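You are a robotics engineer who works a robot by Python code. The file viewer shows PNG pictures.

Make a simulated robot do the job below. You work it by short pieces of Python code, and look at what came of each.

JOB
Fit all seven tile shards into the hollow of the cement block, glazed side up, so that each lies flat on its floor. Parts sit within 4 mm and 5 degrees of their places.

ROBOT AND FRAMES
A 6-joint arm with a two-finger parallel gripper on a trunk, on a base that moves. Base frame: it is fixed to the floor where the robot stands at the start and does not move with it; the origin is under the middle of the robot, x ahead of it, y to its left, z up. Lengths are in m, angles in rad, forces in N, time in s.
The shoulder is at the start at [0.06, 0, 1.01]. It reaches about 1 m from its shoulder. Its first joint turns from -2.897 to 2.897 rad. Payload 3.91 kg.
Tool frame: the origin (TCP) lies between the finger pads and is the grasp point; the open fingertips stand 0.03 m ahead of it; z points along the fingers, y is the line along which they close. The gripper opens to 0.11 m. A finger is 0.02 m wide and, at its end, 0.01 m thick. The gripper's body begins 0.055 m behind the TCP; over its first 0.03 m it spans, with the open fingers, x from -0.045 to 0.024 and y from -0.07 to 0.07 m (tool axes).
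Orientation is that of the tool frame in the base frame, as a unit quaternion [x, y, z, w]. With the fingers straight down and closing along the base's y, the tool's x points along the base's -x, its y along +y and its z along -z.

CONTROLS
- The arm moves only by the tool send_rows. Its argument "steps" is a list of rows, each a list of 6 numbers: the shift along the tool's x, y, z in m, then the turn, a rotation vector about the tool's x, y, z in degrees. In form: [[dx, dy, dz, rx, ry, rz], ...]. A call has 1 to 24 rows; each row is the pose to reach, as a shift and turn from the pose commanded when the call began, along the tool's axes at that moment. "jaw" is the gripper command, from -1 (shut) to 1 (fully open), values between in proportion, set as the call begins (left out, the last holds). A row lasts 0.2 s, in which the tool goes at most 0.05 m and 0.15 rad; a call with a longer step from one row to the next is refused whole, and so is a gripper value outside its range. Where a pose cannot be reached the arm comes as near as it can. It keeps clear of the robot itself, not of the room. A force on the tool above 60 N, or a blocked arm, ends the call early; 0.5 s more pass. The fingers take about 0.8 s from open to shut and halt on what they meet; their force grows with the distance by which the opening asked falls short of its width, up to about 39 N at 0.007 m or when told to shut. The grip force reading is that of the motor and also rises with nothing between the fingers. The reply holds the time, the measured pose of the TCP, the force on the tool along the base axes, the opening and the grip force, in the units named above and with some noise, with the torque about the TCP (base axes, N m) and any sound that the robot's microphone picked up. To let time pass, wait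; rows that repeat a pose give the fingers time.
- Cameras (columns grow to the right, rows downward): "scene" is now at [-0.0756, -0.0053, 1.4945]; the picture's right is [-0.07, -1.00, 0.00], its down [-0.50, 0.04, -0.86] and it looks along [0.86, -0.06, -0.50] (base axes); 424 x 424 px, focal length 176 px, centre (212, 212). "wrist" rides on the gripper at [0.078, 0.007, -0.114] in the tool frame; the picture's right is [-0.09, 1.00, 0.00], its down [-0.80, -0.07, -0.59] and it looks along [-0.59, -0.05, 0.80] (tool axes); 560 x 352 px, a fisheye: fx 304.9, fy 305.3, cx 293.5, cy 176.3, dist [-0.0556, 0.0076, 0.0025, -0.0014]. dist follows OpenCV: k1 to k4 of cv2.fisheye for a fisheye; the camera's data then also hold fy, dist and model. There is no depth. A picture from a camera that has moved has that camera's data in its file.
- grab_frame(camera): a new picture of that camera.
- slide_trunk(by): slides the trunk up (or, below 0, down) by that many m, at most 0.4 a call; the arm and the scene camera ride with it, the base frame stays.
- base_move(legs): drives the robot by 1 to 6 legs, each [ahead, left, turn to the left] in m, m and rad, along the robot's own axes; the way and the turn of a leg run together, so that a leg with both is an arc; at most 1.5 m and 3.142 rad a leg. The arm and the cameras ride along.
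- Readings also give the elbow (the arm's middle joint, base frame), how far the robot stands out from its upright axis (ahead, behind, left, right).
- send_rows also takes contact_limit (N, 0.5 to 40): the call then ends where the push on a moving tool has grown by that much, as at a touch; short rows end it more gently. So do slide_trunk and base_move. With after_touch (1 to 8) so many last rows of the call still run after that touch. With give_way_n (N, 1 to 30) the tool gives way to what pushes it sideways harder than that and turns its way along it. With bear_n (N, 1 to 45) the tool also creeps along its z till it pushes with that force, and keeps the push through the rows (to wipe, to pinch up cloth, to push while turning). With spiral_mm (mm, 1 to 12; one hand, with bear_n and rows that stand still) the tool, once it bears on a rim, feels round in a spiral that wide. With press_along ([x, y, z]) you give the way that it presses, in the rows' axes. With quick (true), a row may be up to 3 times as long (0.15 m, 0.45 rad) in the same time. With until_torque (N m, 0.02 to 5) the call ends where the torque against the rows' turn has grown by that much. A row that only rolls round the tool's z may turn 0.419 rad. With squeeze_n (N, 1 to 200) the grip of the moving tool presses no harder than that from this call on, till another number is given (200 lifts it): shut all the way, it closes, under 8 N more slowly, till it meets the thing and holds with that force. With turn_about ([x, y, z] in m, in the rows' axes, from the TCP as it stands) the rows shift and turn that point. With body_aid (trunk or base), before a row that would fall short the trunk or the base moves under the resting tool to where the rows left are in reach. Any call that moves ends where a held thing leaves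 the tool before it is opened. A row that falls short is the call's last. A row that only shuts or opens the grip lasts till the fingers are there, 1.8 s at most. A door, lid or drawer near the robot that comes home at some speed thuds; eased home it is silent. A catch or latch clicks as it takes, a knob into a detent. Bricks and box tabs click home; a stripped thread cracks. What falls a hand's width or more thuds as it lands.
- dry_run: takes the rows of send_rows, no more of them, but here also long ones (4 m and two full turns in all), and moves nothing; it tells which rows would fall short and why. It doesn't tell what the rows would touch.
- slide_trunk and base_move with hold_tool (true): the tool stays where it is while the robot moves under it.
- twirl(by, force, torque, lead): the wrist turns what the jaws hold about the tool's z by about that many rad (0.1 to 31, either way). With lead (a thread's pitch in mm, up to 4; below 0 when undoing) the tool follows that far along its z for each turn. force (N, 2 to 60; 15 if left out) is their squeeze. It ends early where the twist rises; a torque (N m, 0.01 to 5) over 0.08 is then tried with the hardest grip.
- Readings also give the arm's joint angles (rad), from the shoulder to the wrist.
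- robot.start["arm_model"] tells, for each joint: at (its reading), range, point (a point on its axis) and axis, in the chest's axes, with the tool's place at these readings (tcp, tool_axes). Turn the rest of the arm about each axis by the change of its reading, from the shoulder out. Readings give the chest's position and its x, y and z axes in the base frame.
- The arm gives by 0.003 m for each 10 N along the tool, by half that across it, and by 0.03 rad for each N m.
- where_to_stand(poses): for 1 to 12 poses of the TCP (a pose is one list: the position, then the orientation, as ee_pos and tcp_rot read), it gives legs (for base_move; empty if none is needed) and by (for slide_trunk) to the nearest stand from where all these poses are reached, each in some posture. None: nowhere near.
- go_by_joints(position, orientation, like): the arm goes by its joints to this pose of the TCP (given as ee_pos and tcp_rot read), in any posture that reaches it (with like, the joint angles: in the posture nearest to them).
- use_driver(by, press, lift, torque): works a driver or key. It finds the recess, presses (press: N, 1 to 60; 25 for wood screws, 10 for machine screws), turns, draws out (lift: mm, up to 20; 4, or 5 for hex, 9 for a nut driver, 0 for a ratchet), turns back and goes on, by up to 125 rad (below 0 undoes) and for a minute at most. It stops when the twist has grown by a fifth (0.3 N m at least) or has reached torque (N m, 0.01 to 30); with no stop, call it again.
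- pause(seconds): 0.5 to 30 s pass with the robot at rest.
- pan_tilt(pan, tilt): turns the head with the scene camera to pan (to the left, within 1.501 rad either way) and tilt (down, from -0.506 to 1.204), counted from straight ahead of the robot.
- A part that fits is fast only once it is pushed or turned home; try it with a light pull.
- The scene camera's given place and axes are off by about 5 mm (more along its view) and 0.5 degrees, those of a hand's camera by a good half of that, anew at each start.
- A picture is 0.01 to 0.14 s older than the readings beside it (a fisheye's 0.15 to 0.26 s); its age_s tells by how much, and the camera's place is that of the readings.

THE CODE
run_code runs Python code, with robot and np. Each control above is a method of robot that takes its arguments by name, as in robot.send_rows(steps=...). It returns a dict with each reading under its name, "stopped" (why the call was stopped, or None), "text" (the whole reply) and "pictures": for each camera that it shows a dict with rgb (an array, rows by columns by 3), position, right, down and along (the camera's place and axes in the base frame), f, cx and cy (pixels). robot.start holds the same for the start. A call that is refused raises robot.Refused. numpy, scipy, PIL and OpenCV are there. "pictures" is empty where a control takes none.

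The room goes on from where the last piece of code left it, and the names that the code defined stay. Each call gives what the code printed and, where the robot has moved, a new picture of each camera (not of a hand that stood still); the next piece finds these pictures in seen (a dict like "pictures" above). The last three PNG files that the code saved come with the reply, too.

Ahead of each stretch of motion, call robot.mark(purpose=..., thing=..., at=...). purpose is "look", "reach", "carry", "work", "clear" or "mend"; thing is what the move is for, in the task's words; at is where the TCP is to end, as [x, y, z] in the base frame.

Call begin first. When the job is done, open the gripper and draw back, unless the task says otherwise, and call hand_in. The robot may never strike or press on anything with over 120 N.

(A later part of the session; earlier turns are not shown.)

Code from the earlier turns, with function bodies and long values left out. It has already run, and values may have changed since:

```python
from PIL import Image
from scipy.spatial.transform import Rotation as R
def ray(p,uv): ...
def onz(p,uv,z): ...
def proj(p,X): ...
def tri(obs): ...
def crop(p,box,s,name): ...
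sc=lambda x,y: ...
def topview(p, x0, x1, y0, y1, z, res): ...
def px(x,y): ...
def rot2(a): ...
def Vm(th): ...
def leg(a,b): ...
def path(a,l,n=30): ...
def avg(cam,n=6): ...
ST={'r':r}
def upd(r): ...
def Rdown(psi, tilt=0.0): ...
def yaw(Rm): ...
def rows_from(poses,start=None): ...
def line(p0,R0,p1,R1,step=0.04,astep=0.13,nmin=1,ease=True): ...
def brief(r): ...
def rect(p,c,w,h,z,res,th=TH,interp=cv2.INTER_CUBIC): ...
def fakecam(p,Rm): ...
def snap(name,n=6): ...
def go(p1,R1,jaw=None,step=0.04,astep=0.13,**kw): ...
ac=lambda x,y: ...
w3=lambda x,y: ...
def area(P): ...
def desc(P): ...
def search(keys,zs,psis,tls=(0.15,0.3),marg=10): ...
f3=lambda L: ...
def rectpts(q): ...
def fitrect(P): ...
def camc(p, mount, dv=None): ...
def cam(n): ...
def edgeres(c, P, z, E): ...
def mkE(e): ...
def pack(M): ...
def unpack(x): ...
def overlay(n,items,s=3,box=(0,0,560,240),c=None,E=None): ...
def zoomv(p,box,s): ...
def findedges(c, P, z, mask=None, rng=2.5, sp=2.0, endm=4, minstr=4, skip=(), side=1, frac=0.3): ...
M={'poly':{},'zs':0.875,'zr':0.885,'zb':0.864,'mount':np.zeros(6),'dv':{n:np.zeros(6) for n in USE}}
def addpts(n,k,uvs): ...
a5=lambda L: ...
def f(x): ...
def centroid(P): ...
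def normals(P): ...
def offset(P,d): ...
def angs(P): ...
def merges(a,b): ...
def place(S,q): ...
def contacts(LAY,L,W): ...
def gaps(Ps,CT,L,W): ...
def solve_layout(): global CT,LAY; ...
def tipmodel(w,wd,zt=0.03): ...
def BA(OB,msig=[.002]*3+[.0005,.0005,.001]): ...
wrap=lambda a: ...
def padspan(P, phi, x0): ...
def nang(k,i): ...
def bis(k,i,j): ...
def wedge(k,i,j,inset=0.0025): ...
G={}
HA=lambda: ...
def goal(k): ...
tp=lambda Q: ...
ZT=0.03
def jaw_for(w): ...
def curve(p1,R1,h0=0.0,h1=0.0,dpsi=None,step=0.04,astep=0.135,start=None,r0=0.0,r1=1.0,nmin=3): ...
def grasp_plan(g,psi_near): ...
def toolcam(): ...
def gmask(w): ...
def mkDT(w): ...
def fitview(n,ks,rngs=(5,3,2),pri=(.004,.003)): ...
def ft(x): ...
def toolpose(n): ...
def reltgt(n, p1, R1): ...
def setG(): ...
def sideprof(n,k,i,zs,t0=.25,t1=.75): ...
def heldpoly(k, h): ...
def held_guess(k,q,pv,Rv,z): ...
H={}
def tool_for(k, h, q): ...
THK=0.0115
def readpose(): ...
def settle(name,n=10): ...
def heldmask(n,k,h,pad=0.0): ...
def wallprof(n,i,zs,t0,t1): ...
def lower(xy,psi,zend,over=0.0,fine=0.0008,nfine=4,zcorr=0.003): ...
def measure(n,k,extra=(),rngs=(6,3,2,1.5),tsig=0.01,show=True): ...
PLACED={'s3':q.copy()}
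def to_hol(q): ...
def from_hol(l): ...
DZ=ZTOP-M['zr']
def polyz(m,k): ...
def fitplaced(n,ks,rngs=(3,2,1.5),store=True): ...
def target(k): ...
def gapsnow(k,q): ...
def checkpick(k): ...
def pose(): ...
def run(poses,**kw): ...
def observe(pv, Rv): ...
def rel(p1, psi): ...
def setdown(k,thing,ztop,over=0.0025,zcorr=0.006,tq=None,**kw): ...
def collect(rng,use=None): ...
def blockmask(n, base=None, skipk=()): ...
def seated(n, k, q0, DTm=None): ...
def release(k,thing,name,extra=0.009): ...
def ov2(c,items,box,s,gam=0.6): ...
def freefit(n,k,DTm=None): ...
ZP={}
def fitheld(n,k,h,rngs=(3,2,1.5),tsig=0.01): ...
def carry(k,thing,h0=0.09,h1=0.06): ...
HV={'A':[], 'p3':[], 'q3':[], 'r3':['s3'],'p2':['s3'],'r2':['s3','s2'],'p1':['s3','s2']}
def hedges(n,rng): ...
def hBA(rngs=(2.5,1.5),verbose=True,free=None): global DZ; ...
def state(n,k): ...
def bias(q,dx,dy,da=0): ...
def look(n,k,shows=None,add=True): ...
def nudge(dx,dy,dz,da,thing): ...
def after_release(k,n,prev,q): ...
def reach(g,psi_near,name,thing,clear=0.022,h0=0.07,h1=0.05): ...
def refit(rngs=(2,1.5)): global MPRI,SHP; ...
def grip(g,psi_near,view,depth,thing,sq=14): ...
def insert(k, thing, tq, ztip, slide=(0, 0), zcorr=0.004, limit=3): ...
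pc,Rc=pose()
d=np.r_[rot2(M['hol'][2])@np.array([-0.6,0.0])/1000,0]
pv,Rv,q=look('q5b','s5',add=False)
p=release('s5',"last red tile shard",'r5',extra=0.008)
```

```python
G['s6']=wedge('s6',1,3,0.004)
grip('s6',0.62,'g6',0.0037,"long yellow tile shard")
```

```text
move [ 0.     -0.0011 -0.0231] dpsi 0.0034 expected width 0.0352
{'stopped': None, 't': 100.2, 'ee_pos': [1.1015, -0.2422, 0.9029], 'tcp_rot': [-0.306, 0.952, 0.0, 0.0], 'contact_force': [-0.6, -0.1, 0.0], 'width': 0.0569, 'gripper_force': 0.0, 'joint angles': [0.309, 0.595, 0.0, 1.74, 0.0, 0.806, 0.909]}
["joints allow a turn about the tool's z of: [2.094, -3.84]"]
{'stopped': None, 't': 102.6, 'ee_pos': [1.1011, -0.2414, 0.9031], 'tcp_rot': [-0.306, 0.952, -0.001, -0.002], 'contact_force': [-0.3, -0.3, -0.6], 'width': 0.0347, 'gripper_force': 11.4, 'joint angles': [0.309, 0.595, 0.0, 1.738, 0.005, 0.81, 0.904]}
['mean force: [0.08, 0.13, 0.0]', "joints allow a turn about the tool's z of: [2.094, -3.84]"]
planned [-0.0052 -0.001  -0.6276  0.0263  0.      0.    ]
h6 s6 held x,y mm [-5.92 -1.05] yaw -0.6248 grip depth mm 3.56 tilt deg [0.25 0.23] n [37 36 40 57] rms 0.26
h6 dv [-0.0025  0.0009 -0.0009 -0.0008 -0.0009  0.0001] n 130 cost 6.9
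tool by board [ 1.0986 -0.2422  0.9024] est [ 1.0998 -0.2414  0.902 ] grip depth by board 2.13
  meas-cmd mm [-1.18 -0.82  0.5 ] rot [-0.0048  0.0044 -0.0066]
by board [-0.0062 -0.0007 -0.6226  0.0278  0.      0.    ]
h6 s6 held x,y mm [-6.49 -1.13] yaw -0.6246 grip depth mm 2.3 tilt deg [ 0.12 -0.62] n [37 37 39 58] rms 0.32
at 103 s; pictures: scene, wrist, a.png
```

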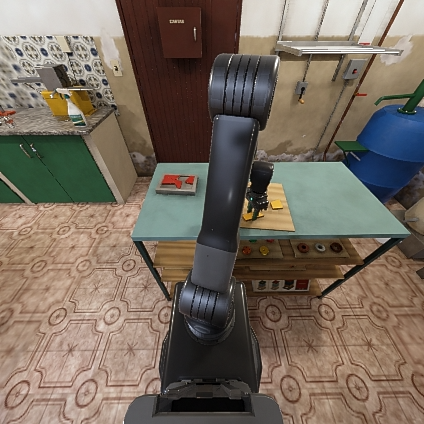

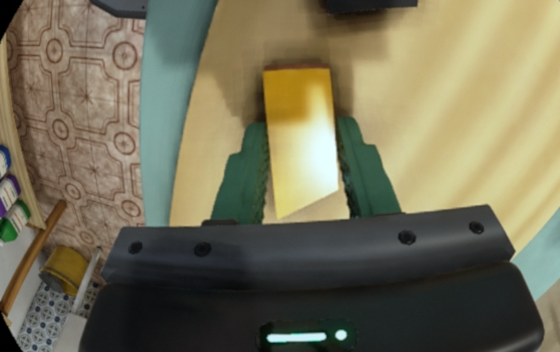

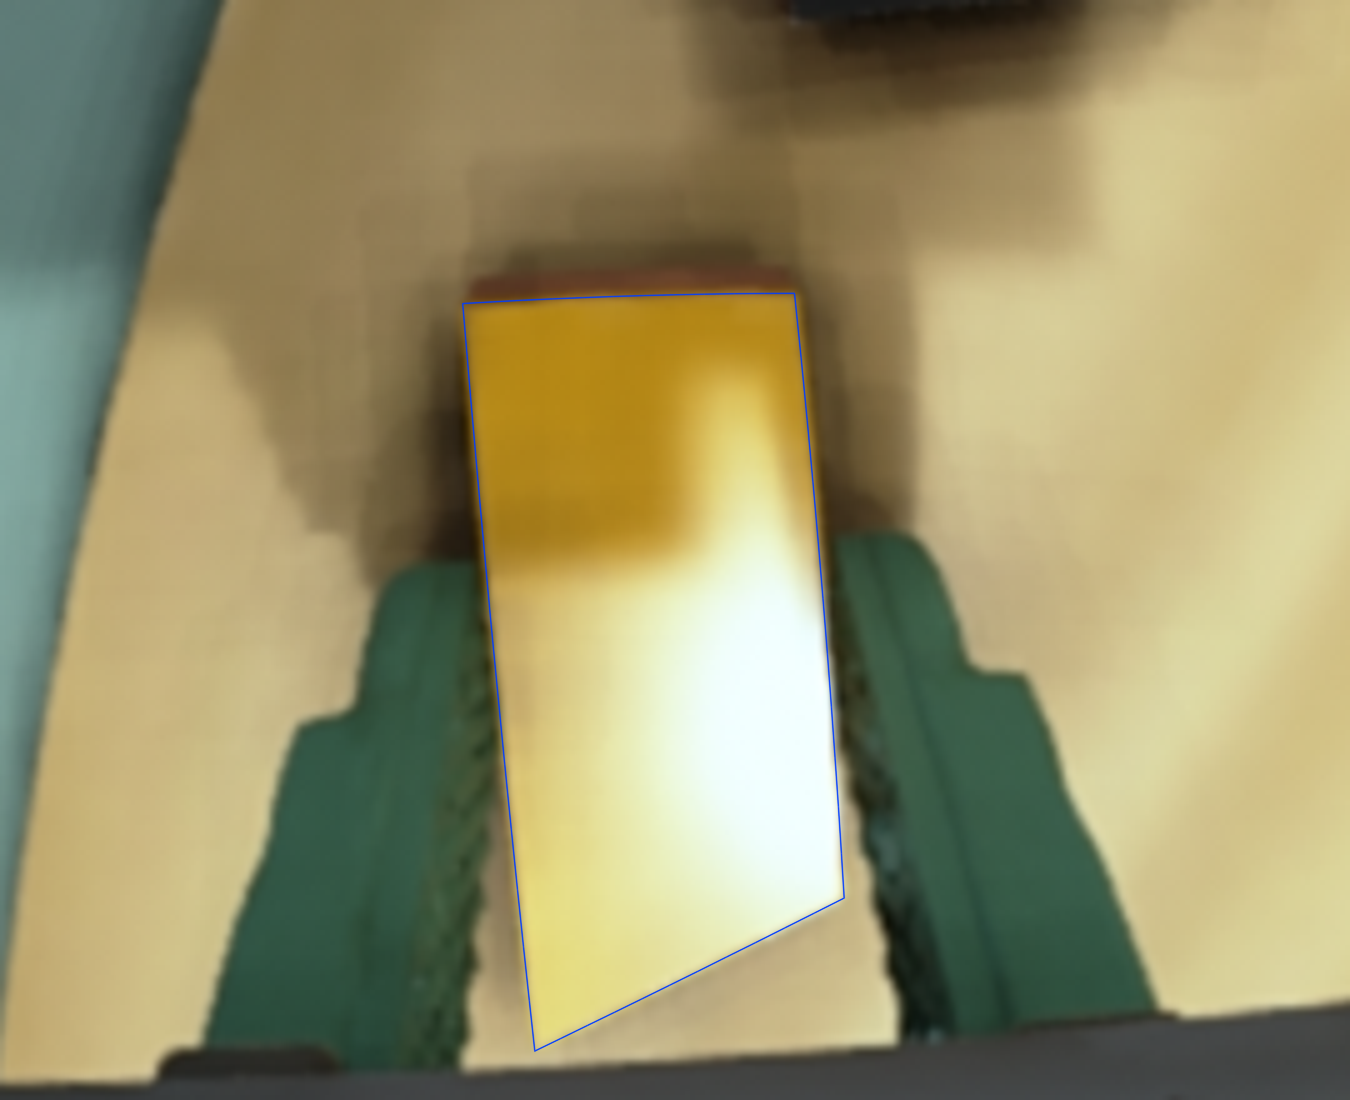

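```python
ZP['s6']=ZT-0.0029;H['s6']=fitheld('h6','s6',H['s6'],rngs=(1.5,))
pv,Rv,q=carry('s6',"long yellow tile shard",h0=0.07,h1=0.04)
tq=target('s6')
```

```text
h6 s6 held x,y mm [-6.18 -1.07] yaw -0.6252 grip depth mm 2.98 tilt deg [ 0.2  -0.15] n [37 37 39 58] rms 0.28
target s6 vs nominal [0.68 0.11] -0.08 min gap 0.21 own [('s2', 1.6), ('s2', 1.6), ('s3', 0.9), ('s3', 1.1), ('w', 1.3), ('w', 1.1), ('w', 1.1), ('w', 0.8)]
16 every row is in reach
{'stopped': None, 't': 106.7, 'ee_pos': [0.6461, -0.1547, 0.9382], 'tcp_rot': [-0.117, 0.993, 0.001, 0.0], 'contact_force': [0.4, -0.7, -0.4], 'width': 0.0347, 'gripper_force': 11.8, 'joint angles': [-0.466, 0.899, 0.0, 1.028, 0.0, 1.21, 2.073]}
["joints allow a turn about the tool's z of: [0.873, -5.061]"]
p6 read [ 0.6461 -0.1548  0.9381] est [ 0.6449 -0.1562  0.9363] psi 0.2346 w 0.0347 F [-0.69, 0.34, -0.33] grip 10.8
p6 s6 held x,y mm [-6.19 -1.09] yaw -0.6265 grip depth mm 3.01 tilt deg [ 0.22 -0.2 ] n [37 30 40 57] rms 0.36
p6 dv [ 0.0004 -0.0021  0.001  -0.0003 -0.002  -0.0001] n 403 cost 29.7
hol [ 0.6831 -0.1091  0.1887  0.169   0.1143] out [ 0.6829 -0.1095  0.1898  0.2038  0.1484] zr 0.8873 DZ 0.0034 cost 302.6 6490
gap, wall gap [2.22256111 0.85155497] rms 0.21138577422996205 0.5777535270256031
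  s3 off [-0.57  0.18] 0.16
  s2 off [ 0.96 -0.65] -0.19
  s1 off [-0.36 -1.12] 0.05
  s5 off [-0.48 -1.21] -0.28
   p6 s3 [(12, -0.3)]
   p6 s2 [(3, 0.02), (36, 0.11), (48, -0.05)]
   p6 s1 [(56, -0.82), (11, -0.12), (45, -0.19), (11, -0.18)]
   p6 hol [(10, 0.2), (76, 0.07)]
   p6 out [(30, 0.06), (55, 0.08)]
tool [ 0.6441 -0.1549  0.9367] tilt [0.0013 0.0043] top above seated mm 19.1 tips above rim 19.4 off [0.13 1.45] 0.05
gaps [('s2', 0.3), ('s2', 0.1), ('s3', 0.7), ('s3', 0.7), ('w', 0.8), ('w', 0.6), ('w', 2.3), ('w', 2.3)]
  meas-cmd mm [-0.79  1.31  0.45] rot [ 0.0042 -0.0014  0.0036]
target s6 vs nominal [0.65 0.08] -0.08 min gap 0.27 own [('s2', 1.6), ('s2', 1.6), ('s3', 0.9), ('s3', 1.1), ('w', 1.4), ('w', 1.1), ('w', 1.1), ('w', 0.8)]
at 107 s; pictures: scene, wrist, a.png
```

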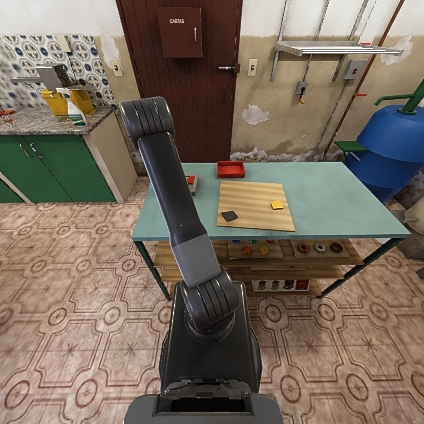

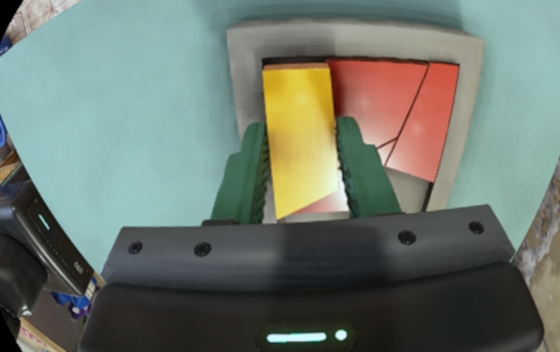

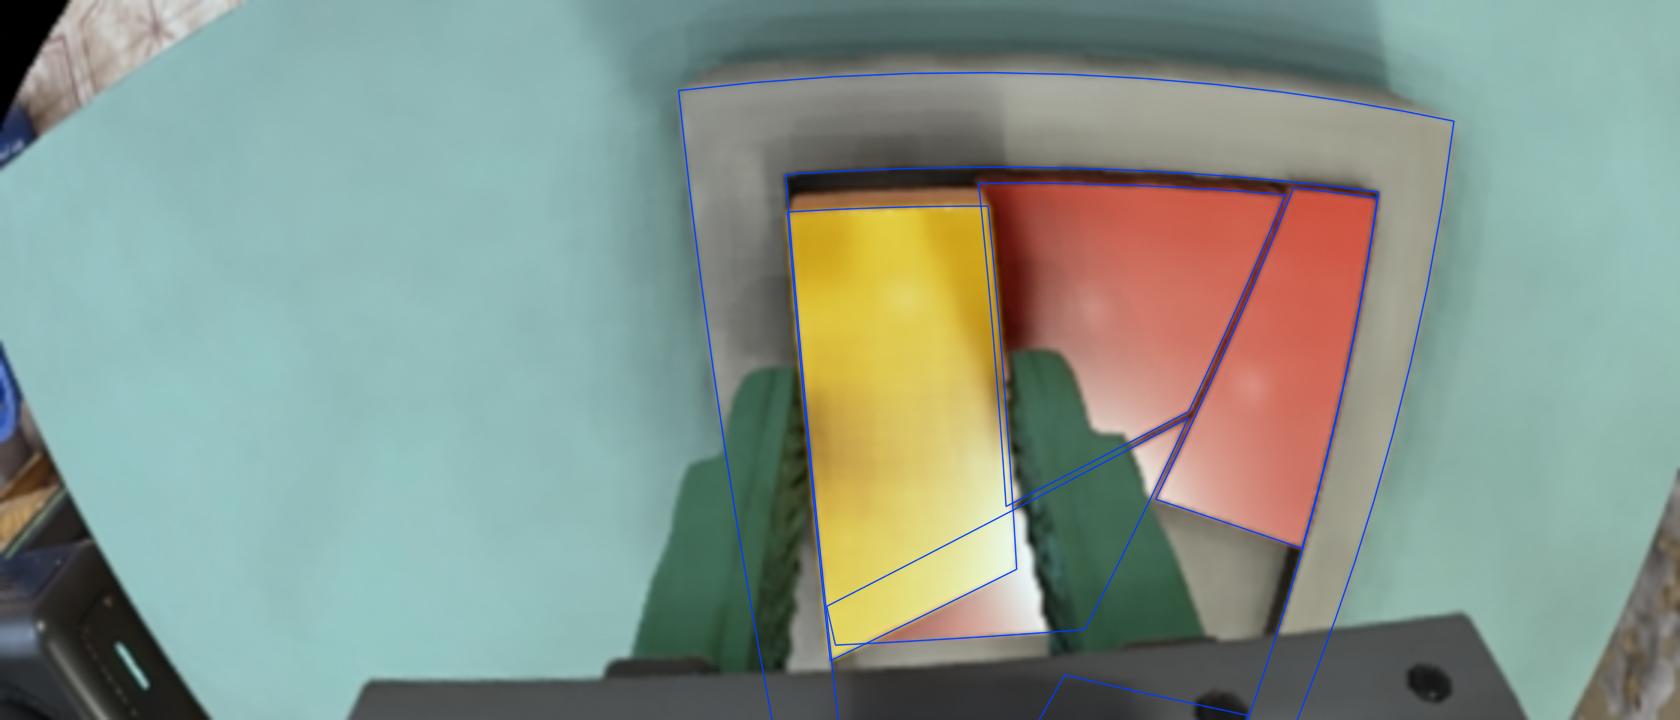

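```python
def hover(k,thing,tq,gap=0.0022):
    xy,psi=tool_for(k,H[k],tq)
    p1,ps1=rel(np.r_[xy,M['zr']+DZ+THK+gap+H[k][3]],psi);p0,R0=pose()
    print('correction mm',((p1-p0)*1000).round(2),'deg',round(np.degrees(wrap(ps1-yaw(R0))),2))
    rv=(R0.inv()*Rdown(ps1)).as_rotvec()
    ps=[(np.r_[p0[:2]+(p1-p0)[:2]*a,p0[2]+(p1-p0)[2]*b],R0*R.from_rotvec(rv*a)) for a,b in((.5,.3),(.9,.7),(1,.92),(1,1))]
    robot.mark(purpose="carry",thing=thing,at=[float(v) for v in p1-[0,0,0.008]])
    return run(ps)
hover('s6',"long yellow tile shard",tq)
pv,Rv,q=look('o6','s6',add=False)
```

```text
correction mm [ 0.8  -1.11 -5.36] deg -0.14
{'stopped': None, 't': 108.4, 'ee_pos': [0.6461, -0.1564, 0.9323], 'tcp_rot': [-0.113, 0.994, 0.001, 0.0], 'contact_force': [0.0, -0.6, -0.7], 'width': 0.0347, 'gripper_force': 11.6, 'joint angles': [-0.466, 0.904, 0.0, 1.037, -0.002, 1.199, 2.082]}
["joints allow a turn about the tool's z of: [0.873, -5.061]"]
o6 read [ 0.6462 -0.1564  0.9321] est [ 0.6453 -0.1567  0.9311] psi 0.2264 w 0.0347 F [0.03, 0.33, -0.78] grip 11.3
o6 s6 held x,y mm [-6.2  -1.14] yaw -0.6268 grip depth mm 3.01 tilt deg [ 0.29 -0.25] n [37 34 40 57] rms 0.32
o6 dv [ 0.0015 -0.0002  0.0005 -0.0004 -0.0003 -0.0006] n 404 cost 29.3
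tool [ 0.6452 -0.1557  0.9313] tilt [0.0033 0.004 ] top above seated mm 13.7 tips above rim 14.0 off [1.1 0.4] -0.42
gaps [('s2', 1.1), ('s2', 1.5), ('s3', 0.3), ('s3', 0.8), ('w', 1.9), ('w', 1.4), ('w', 1.7), ('w', 0.8)]
  meas-cmd mm [-0.13  1.02  0.16] rot [ 0.004  -0.0032 -0.0031]
at 109 s; pictures: scene, wrist, a.png
```

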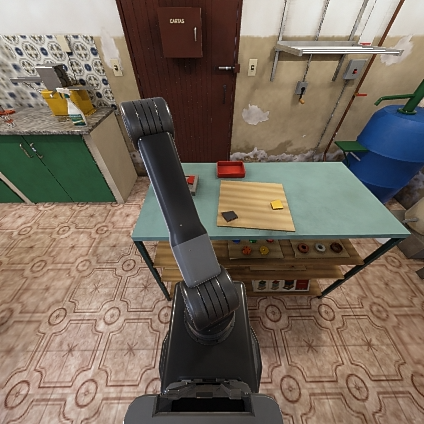

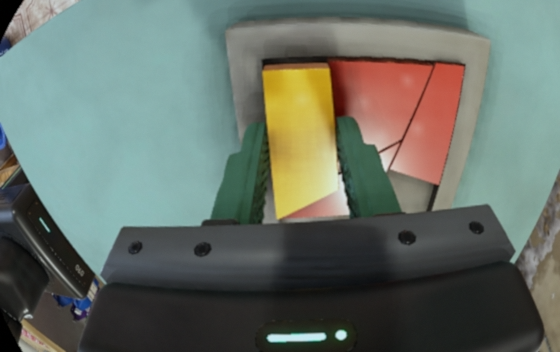

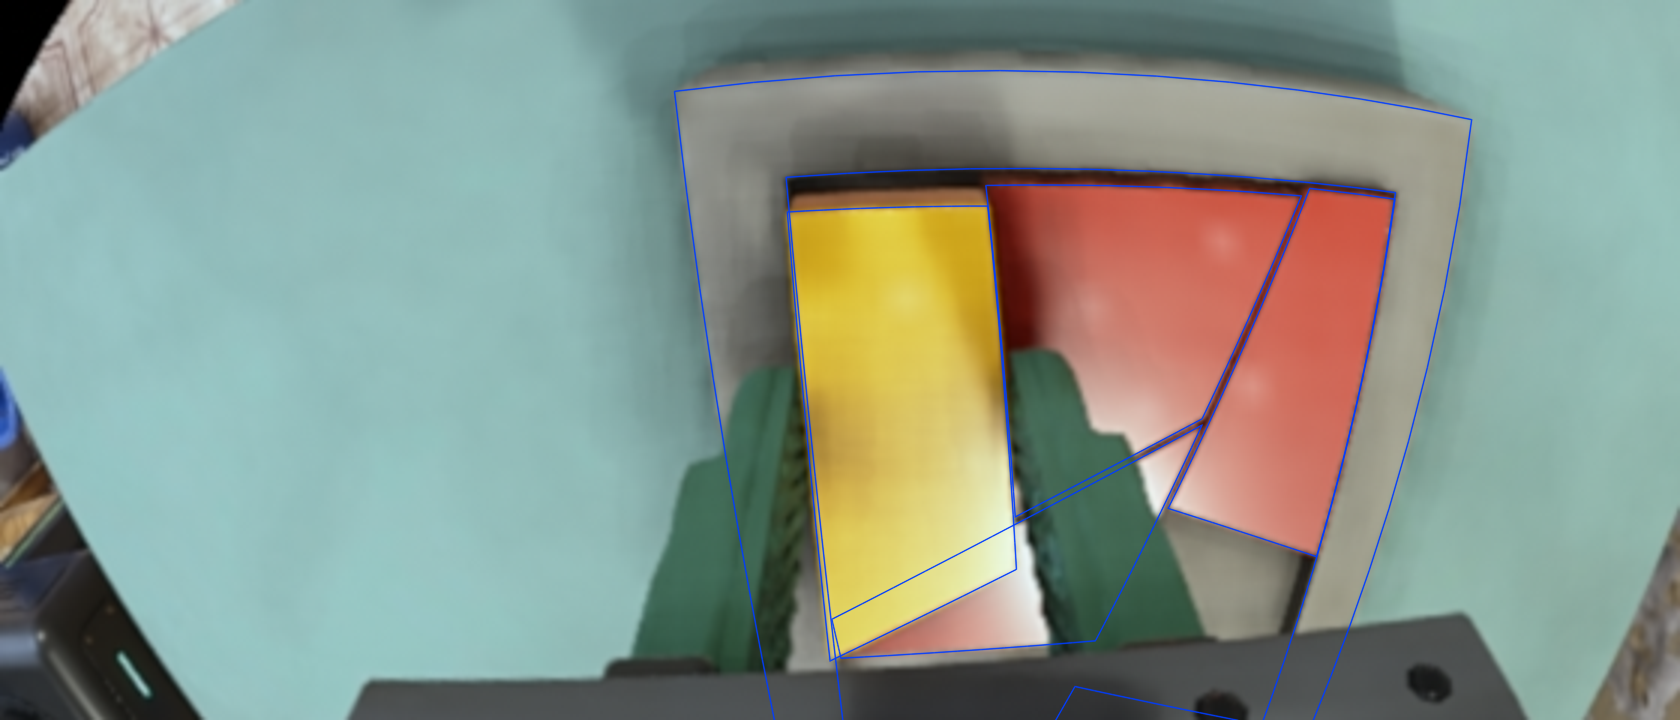

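```python
tq2=bias(q,-0.7,-0.2,0.2);gapsnow('s6',tq2)
insert('s6',"long yellow tile shard",tq2,M['zr']+DZ+0.0021,zcorr=0.0015,limit=2.5)
pv,Rv,q=look('q6','s6',add=False)
```

```text
gaps [('s2', 1.4), ('s2', 1.6), ('s3', 1.1), ('s3', 1.3), ('w', 1.2), ('w', 0.8), ('w', 1.3), ('w', 0.8)]
correction mm [-0.56 -0.24 -8.53] deg 0.2
{'stopped': None, 't': 110.4, 'ee_pos': [0.6482, -0.1563, 0.9226], 'tcp_rot': [-0.116, 0.993, 0.0, 0.0], 'contact_force': [-0.2, -0.1, 0.4], 'width': 0.0347, 'gripper_force': 11.3, 'joint angles': [-0.468, 0.913, 0.0, 1.047, -0.002, 1.18, 2.073]}
["joints allow a turn about the tool's z of: [0.873, -5.061]"]
q6 read [ 0.6482 -0.1563  0.9226] est [ 0.6447 -0.1564  0.9227] psi 0.2326 w 0.0347 F [0.15, -0.57, 0.47] grip 11.4
q6 s6 held x,y mm [-6.21 -1.09] yaw -0.6267 grip depth mm 3.02 tilt deg [ 0.34 -0.16] n [37 36 40 56] rms 0.26
q6 dv [ 0.002  -0.0005 -0.0012  0.     -0.0002  0.0004] n 383 cost 27.6
tool [ 0.645  -0.1568  0.9224] tilt [0.0045 0.0034] top above seated mm 4.8 tips above rim 5.1 off [ 0.75 -0.62] 0.01
gaps [('s2', 2.4), ('s2', 2.3), ('s3', 1.2), ('s3', 1.3), ('w', 1.4), ('w', 1.2), ('w', 0.3), ('w', 0.2)]
  meas-cmd mm [ 0.31 -0.39 -0.31] rot [ 0.0034 -0.0045  0.0019]
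at 111 s; pictures: scene, wrist, a.png
```

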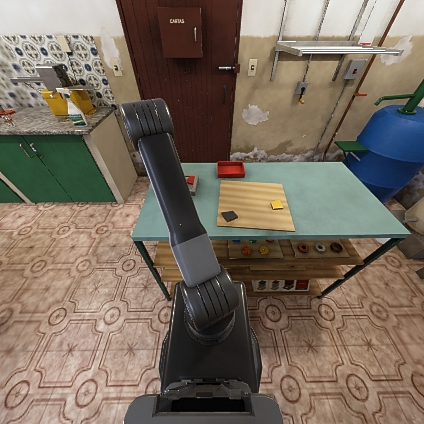

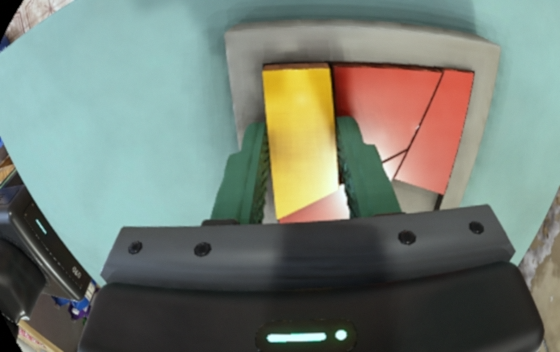

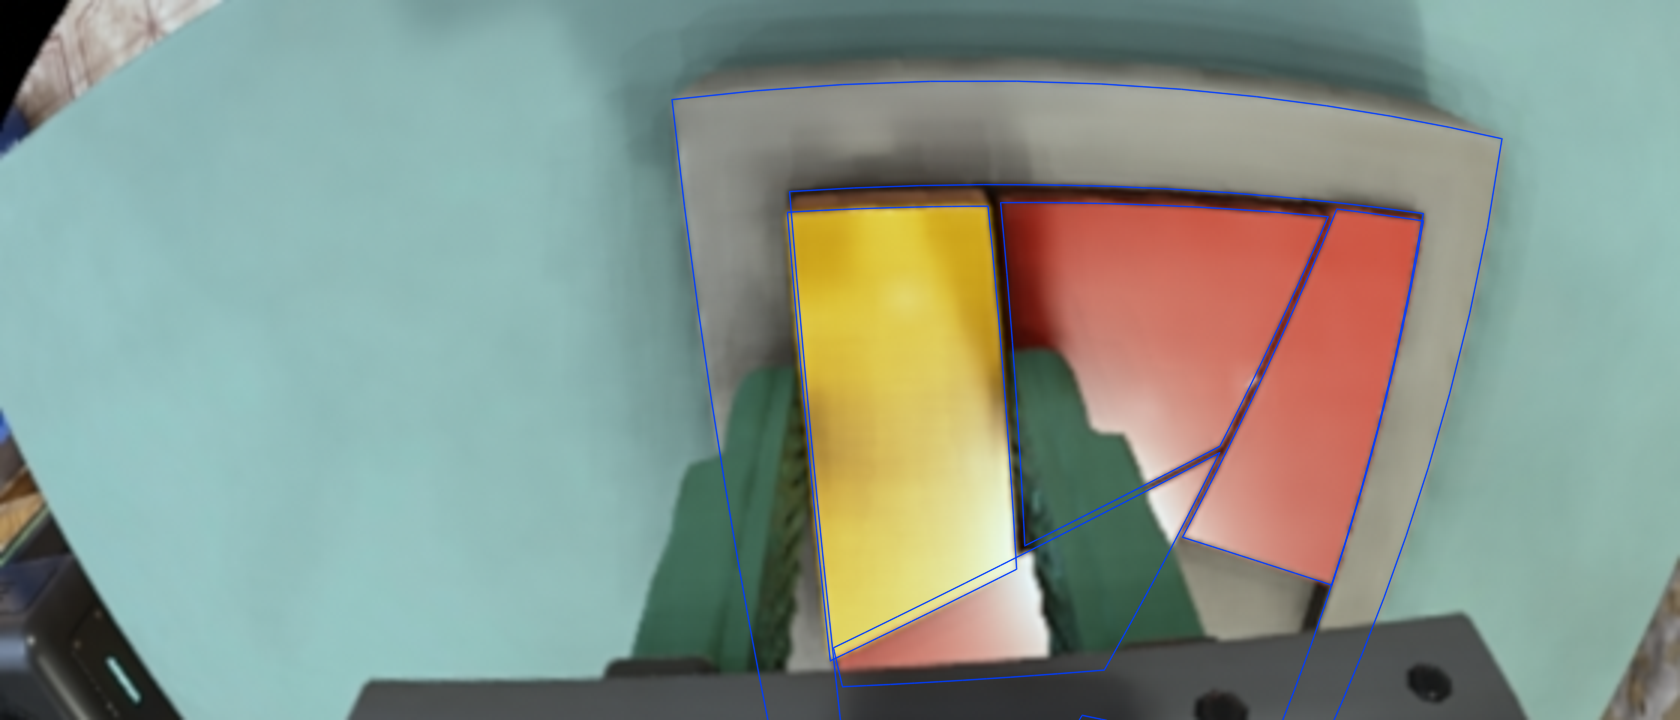

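```python
p=release('s6',"long yellow tile shard",'r6',extra=0.007)
after_release('s6','r6','q6',q)
crop(p,(170,0,560,230),3.5,'b.png')
print(fitplaced('r6',['s2','s1','s3'],store=False).keys())
```

```text
{'stopped': None, 't': 111.5, 'ee_pos': [0.6483, -0.1562, 0.9226], 'tcp_rot': [-0.116, 0.993, -0.001, 0.0], 'contact_force': [-0.7, 0.2, -0.3], 'width': 0.0416, 'gripper_force': 0.0, 'joint angles': [-0.468, 0.915, 0.0, 1.047, -0.002, 1.182, 2.073]}
['mean force: [0.1, -0.02, -0.07]', "joints allow a turn about the tool's z of: [0.873, -5.061]"]
hol [ 0.6831 -0.109   0.1887  0.1691  0.1143] out [ 0.6829 -0.1094  0.1899  0.2038  0.1485] zr 0.8872 DZ 0.0034 cost 341.2 7096
gap, wall gap [2.21796438 0.86490858] rms 0.21170279609075027 0.5778746317455915
  s3 off [-0.57  0.17] 0.15
  s2 off [ 0.96 -0.63] -0.19
  s1 off [-0.36 -1.13] 0.0
  s5 off [-0.47 -1.22] -0.3
  s6 off [ 0.47 -1.75] -0.06
   r6 s3 [(36, 0.04)]
   r6 s2 [(39, 0.18), (50, -0.06), (27, -0.18)]
   r6 s1 [(59, -1.06), (11, -0.02), (44, -0.06), (5, 0.51)]
   r6 s6 [(30, 0.01), (56, 0.07), (29, -0.05), (70, 0.06)]
   r6 hol [(3, -0.12), (81, 0.08)]
   r6 out [(4, 1.54), (52, -0.05)]
gaps [('s2', 3.5), ('s2', 3.4), ('s3', 2.0), ('s3', 2.2), ('w', 1.2), ('w', 0.9), ('w', -0.8), ('w', -1.0)]
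r6 s6 held x,y mm [-5.9  -1.37] yaw -0.6296 grip depth mm -2.54 tilt deg [0.06 0.53] n [40 74 38 93] rms 0.19
free height of its top above seated mm 0.27
  s2 seen off its place by [ 1.01 -0.51] -0.07 was [ 0.96 -0.63] -0.19 n [ 0 50 64 34]
  s1 seen off its place by [-0.27 -1.34] -0.43 was [-0.36 -1.13] 0.0 n [78 14 59  8]
  s3 seen off its place by [-0.59  0.16] 0.15 was [-0.57  0.17] 0.15 n [ 0  0  0 49]
dict_keys(['s2', 's1', 's3'])
at 112 s; pictures: scene, wrist, a.png, b.png
```

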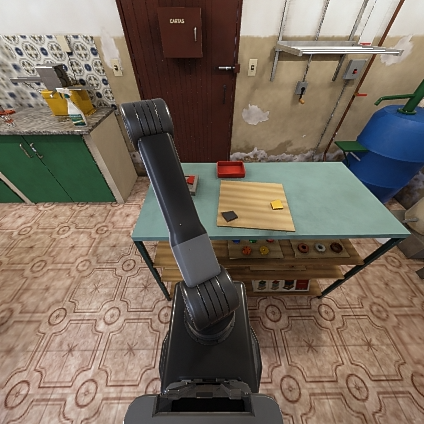

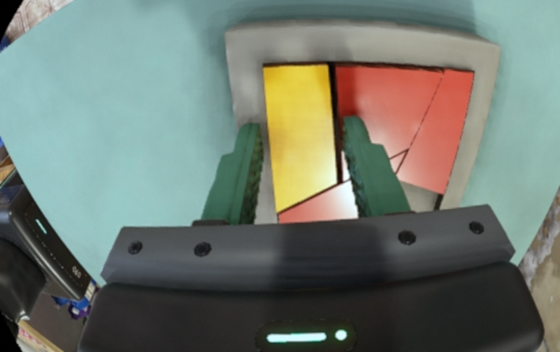

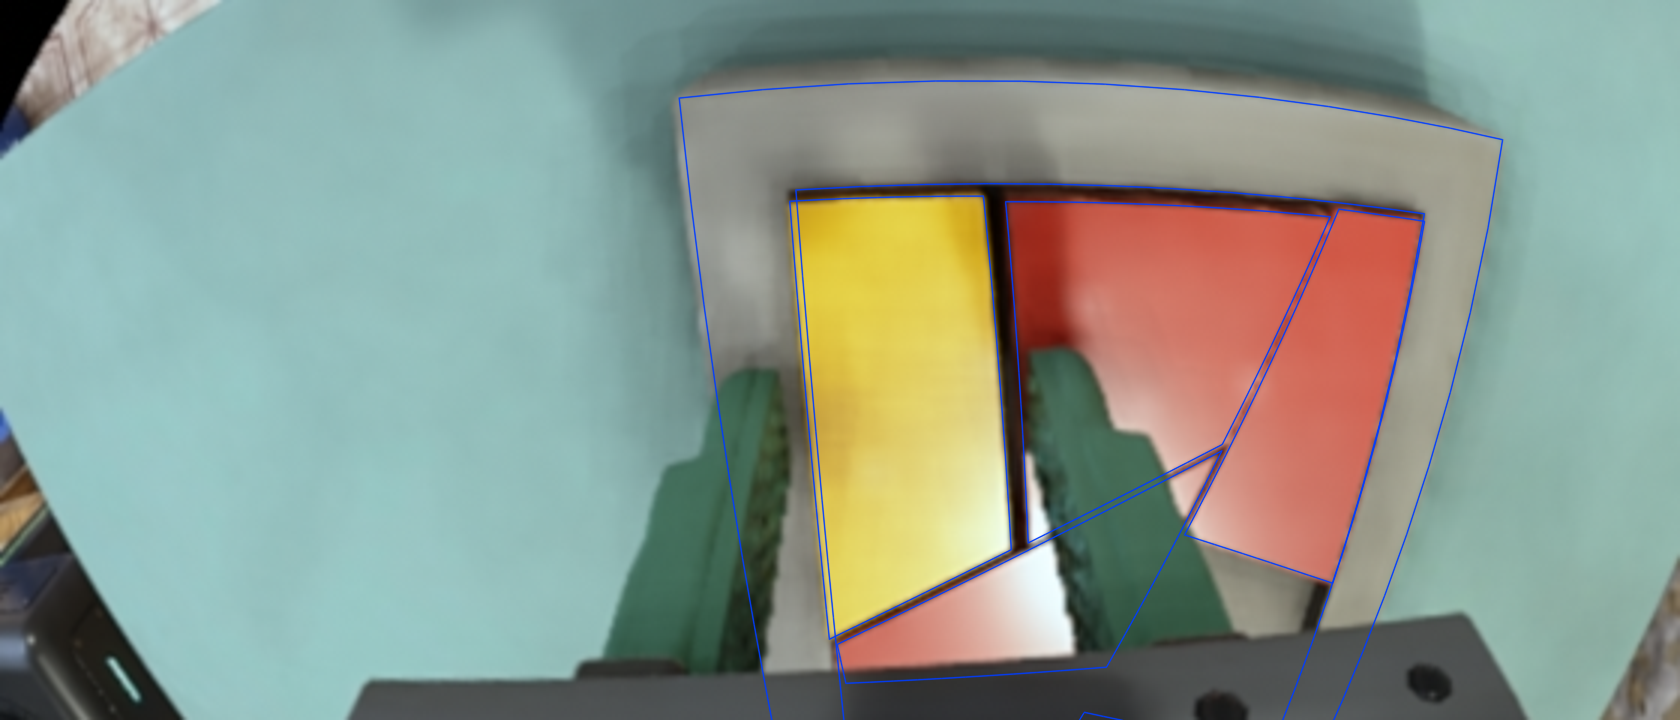

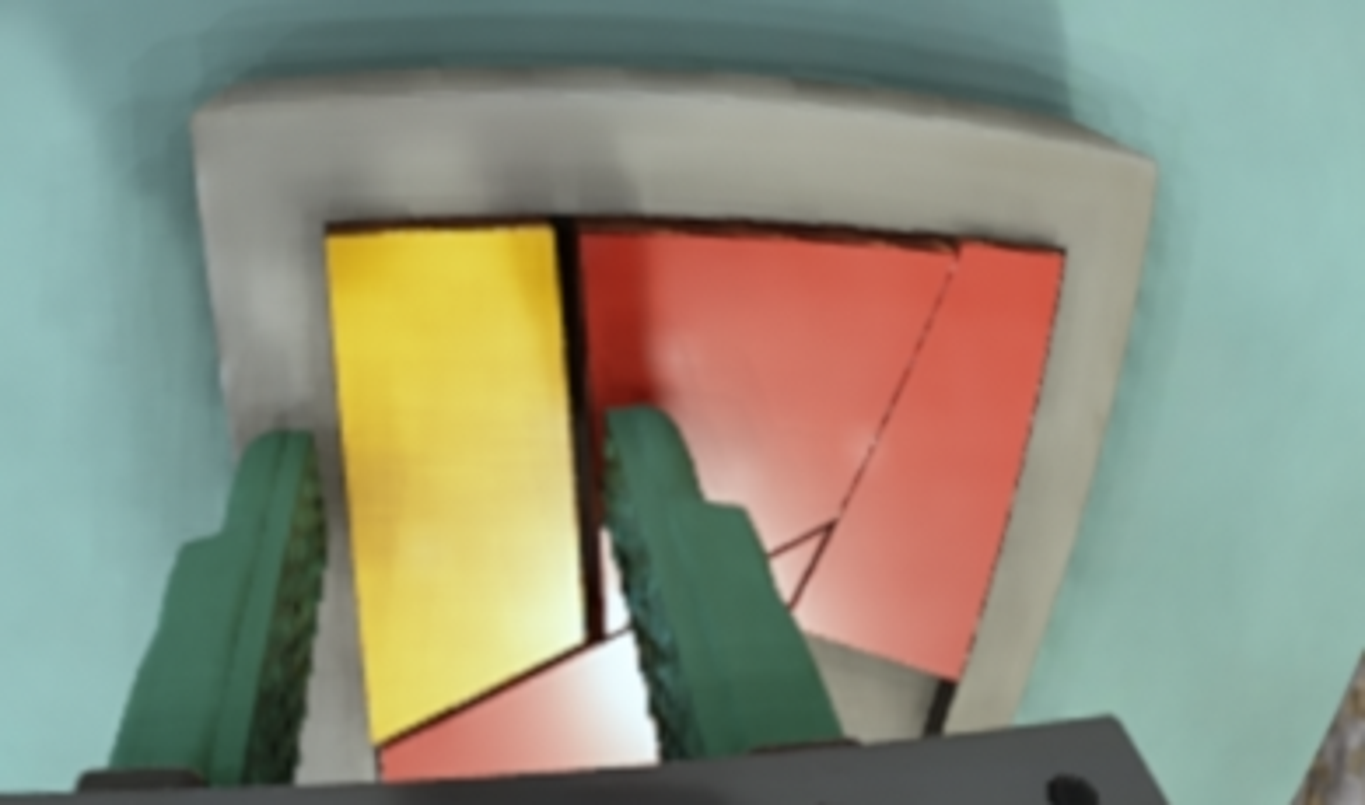

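```python
def moved(k,since):
    for n in HV:
        if n==since: break
        HV[n]=[j for j in HV[n] if j!=k]
M['dv']['r6']=M['dv']['q6'].copy()
moved('s2','r6')
PLACED['s2'][1]-=0.001;PLACED['s6'][1]-=0.001
hBA((3,2,1.5),verbose=1)
for k in('s2','s6','s1'): gapsnow(k,from_hol(PLACED[k]))
Image.fromarray(overlay('r6',[polyz(M,j) for j in ['hol','out']+['P'+j for j in PLACED]],s=4,box=(180,0,540,230))).save('a.png')
ST['meas']=toolpose('r6');print(ST['meas'][0],toolpose('q6')[0])
```

```text
hol [ 0.6831 -0.109   0.1885  0.1695  0.1146] out [ 0.683  -0.1094  0.1897  0.2042  0.1488] zr 0.8869 DZ 0.0032 cost 303.0 6087
gap, wall gap [2.31935719 0.95005577] rms 0.20509236835572398 0.5751881861840704
  s3 off [-0.5   0.27] 0.15
  s2 off [0.98 0.07] -0.04
  s1 off [-0.26 -1.06] -0.02
  s5 off [-0.39 -1.06] -0.21
  s6 off [ 0.37 -1.  ] -0.1
   r6 s3 [(37, 0.06)]
   r6 s2 [(39, -0.1), (49, -0.02), (27, -0.03)]
   r6 s1 [(59, -0.74), (11, 0.29), (44, -0.49), (6, 0.02)]
   r6 s6 [(30, -0.08), (56, 0.01), (29, -0.17), (70, -0.01)]
   r6 hol [(3, 0.08), (82, 0.02)]
   r6 out [(25, 0.21), (51, 0.0)]
gaps [('s1', 0.7), ('s1', 1.2), ('s3', 1.4), ('s3', 1.1), ('w', 1.9), ('w', 2.3), ('s6', 3.4), ('s6', 3.6)]
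gaps [('s2', 3.4), ('s2', 3.6), ('s3', 1.9), ('s3', 2.1), ('w', 1.2), ('w', 0.9), ('w', 0.1), ('w', -0.2)]
gaps [('w', 2.3), ('w', 2.0), ('w', 0.7), ('w', 0.5), ('s2', 0.7), ('s2', 1.2), ('s3', 1.3), ('s3', 1.2), ('s4', 2.2), ('s4', 2.1)]
[ 0.64482452 -0.15683595  0.92258626] [ 0.64498561 -0.15681487  0.92237261]
at 112 s; pictures: a.png
```

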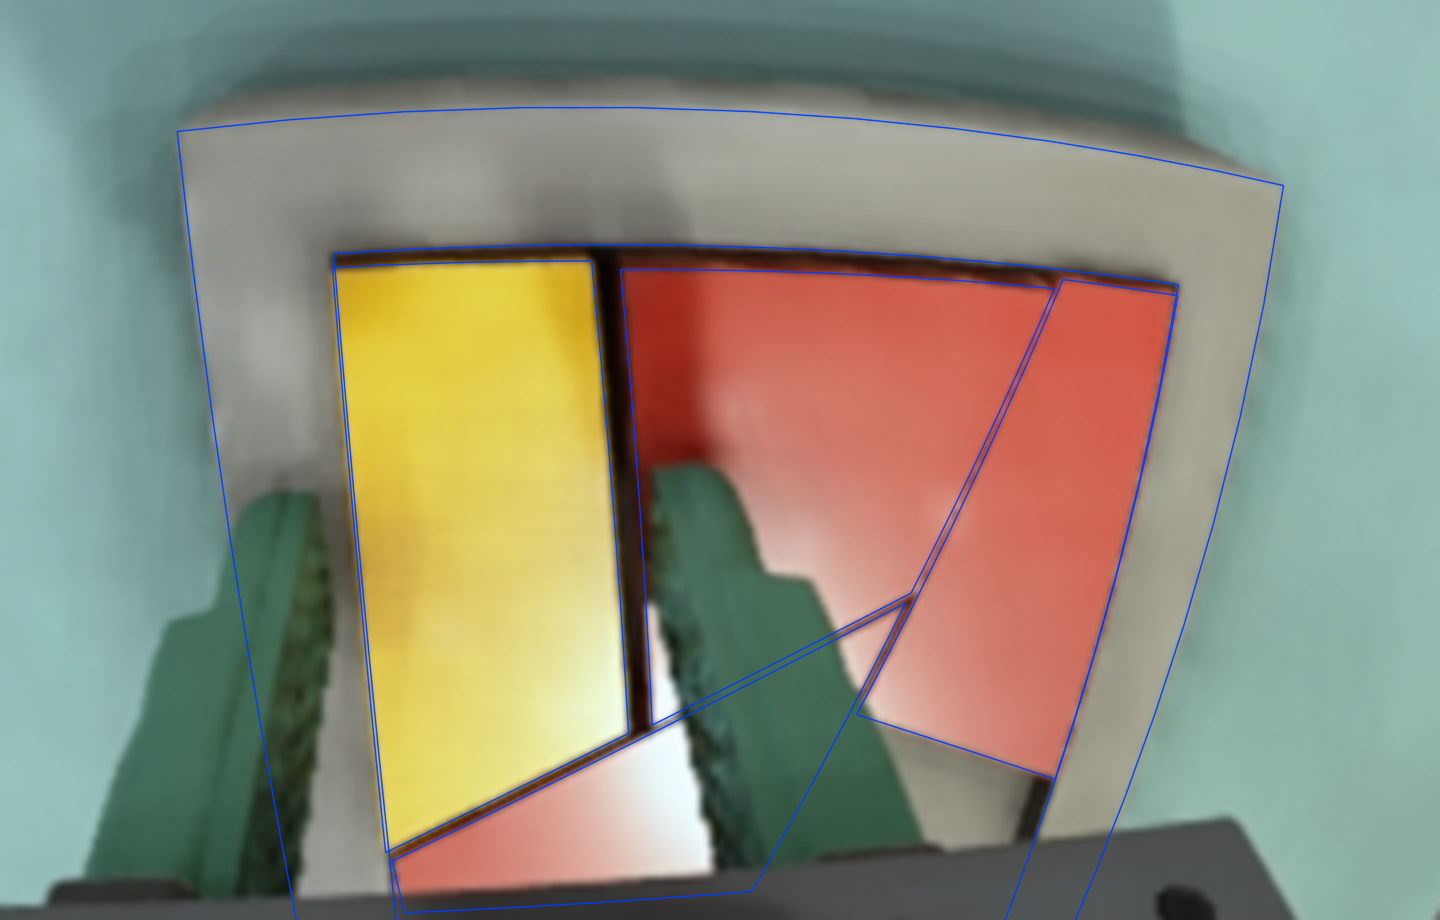

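```python
reach('s7',2.32,'g7',"black tile shard")
refit()
```

```text
19 every row is in reach
{'stopped': None, 't': 116.5, 'ee_pos': [1.0019, -0.2658, 0.9256], 'tcp_rot': [0.917, -0.398, -0.002, 0.002], 'contact_force': [-0.1, -0.7, 1.0], 'width': 0.0798, 'gripper_force': 0.0, 'joint angles': [0.063, 0.501, 0.0, 1.815, 0.007, 0.827, -0.55]}
["joints allow a turn about the tool's z of: [3.491, -2.443]"]
g7 read [ 1.0015 -0.2654  0.9259] est [ 1.0003 -0.2657  0.9256] psi 2.3226 w 0.0798 F [-0.13, -0.27, 0.1] grip 0.1
g7 dv [-0.0013 -0.0007 -0.0013 -0.0011  0.0002 -0.0014] n 309 cost 18.4
  meas-cmd mm [ 1.24 -1.5  -1.35] rot [-0.0026  0.0049 -0.0012]
4442 117.6 [0.8748 0.8635]
s4 (94.7d) 58.8 (68.9d) 53.6 (111.1d) 43.6 (85.2d) 50.2  area 2559
s7 (90.6d) 41.2 (106.4d) 60.2 (72.3d) 58.7 (90.7d) 56.4  area 2844
gap, wall gap [2.63428253 0.70295409] rms 0.2011854623436395 0.5356168509975427
at 117 s; pictures: scene, wrist, a.png
```

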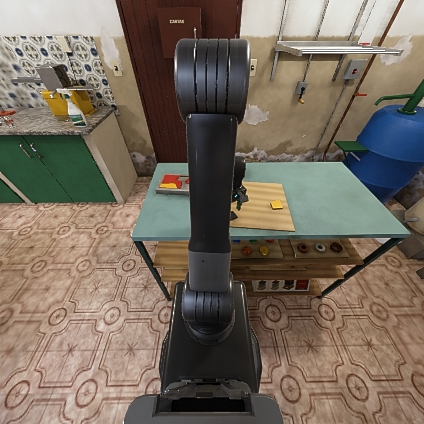

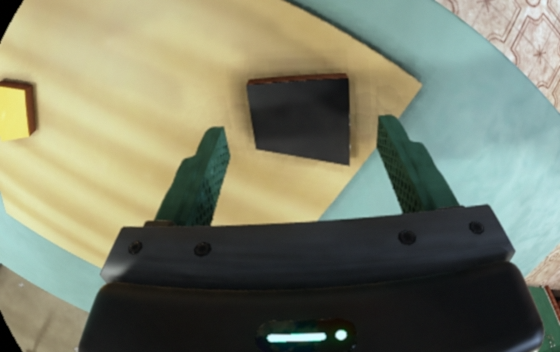

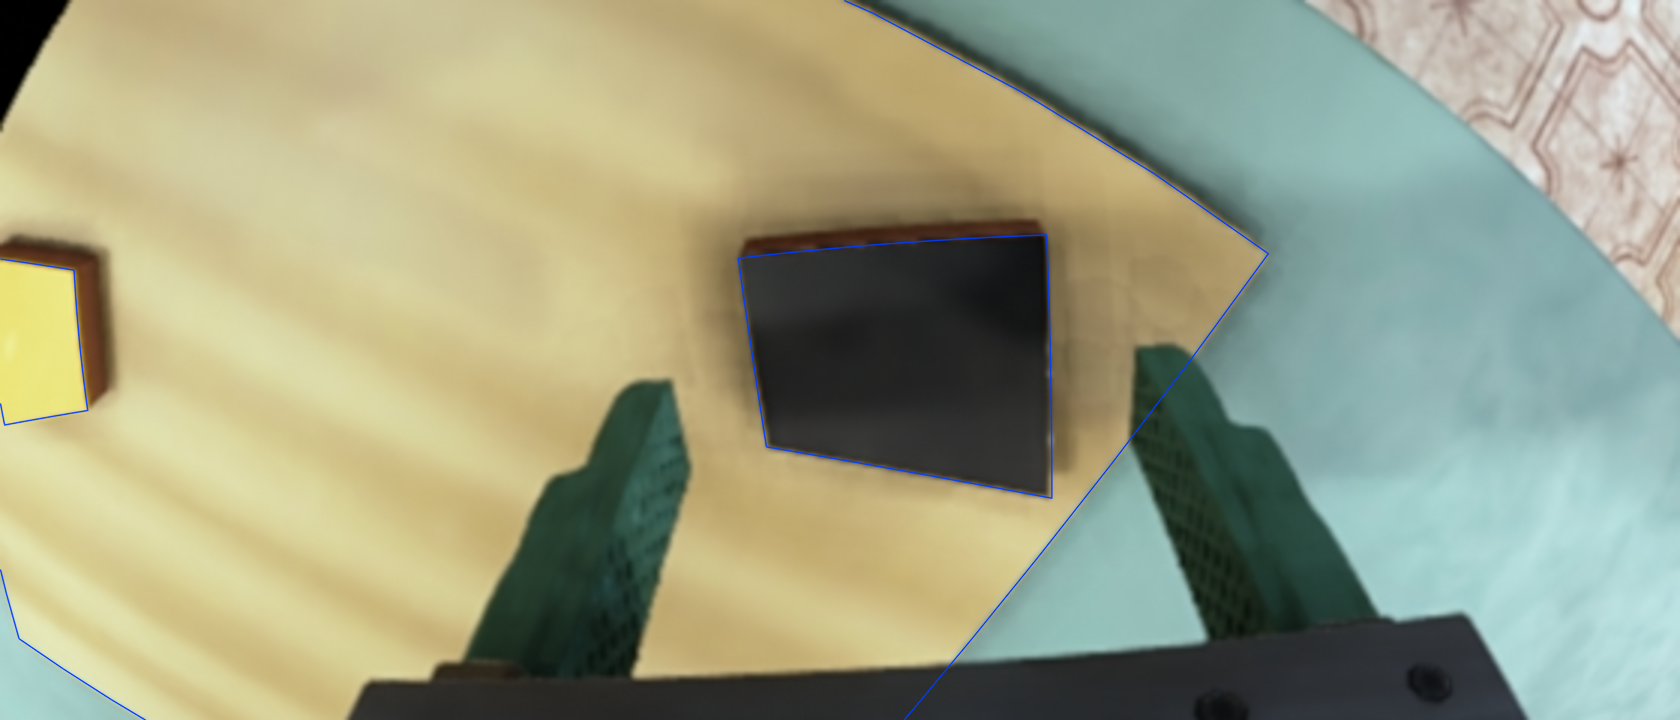

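```python
grip('s7',2.32,'g7',0.0037,"black tile shard")
```

```text
move [-0.0013  0.0015 -0.0234] dpsi -0.0001 expected width 0.0572
{'stopped': None, 't': 118.1, 'ee_pos': [1.0006, -0.2666, 0.9031], 'tcp_rot': [0.917, -0.398, -0.002, 0.002], 'contact_force': [0.5, -0.2, 0.9], 'width': 0.0798, 'gripper_force': 0.1, 'joint angles': [0.063, 0.546, 0.0, 1.831, 0.007, 0.764, -0.55]}
["joints allow a turn about the tool's z of: [3.491, -2.443]"]
{'stopped': None, 't': 120.7, 'ee_pos': [1.0003, -0.2666, 0.9029], 'tcp_rot': [0.917, -0.399, 0.001, 0.0], 'contact_force': [-0.6, -0.3, 1.0], 'width': 0.0569, 'gripper_force': 11.3, 'joint angles': [0.059, 0.546, 0.0, 1.834, -0.003, 0.759, -0.538]}
['mean force: [0.03, 0.09, 0.28]', "joints allow a turn about the tool's z of: [3.491, -2.443]"]
planned [-0.0000e+00  1.7000e-03 -2.3217e+00  2.6300e-02  0.0000e+00  0.0000e+00]
h7 s7 held x,y mm [-0.9   1.57] yaw -2.3241 grip depth mm 2.89 tilt deg [ 0.21 -0.21] n [12 65 28 73] rms 0.36
h7 dv [-0.001  -0.0001  0.001   0.0002  0.0005  0.0006] n 122 cost 2.6
tool by board [ 1.0009 -0.2664  0.9019] est [ 0.9997 -0.2649  0.9015] grip depth by board 2.86
  meas-cmd mm [ 1.21 -1.51  0.39] rot [-0.0004 -0.0013  0.0008]
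by board [-8.0000e-04  1.5000e-03 -2.3228e+00  2.7100e-02  0.0000e+00  0.0000e+00]
h7 s7 held x,y mm [-0.91  1.57] yaw -2.324 grip depth mm 2.86 tilt deg [ 0.21 -0.22] n [12 65 28 73] rms 0.36
at 121 s; pictures: scene, wrist, a.png
```

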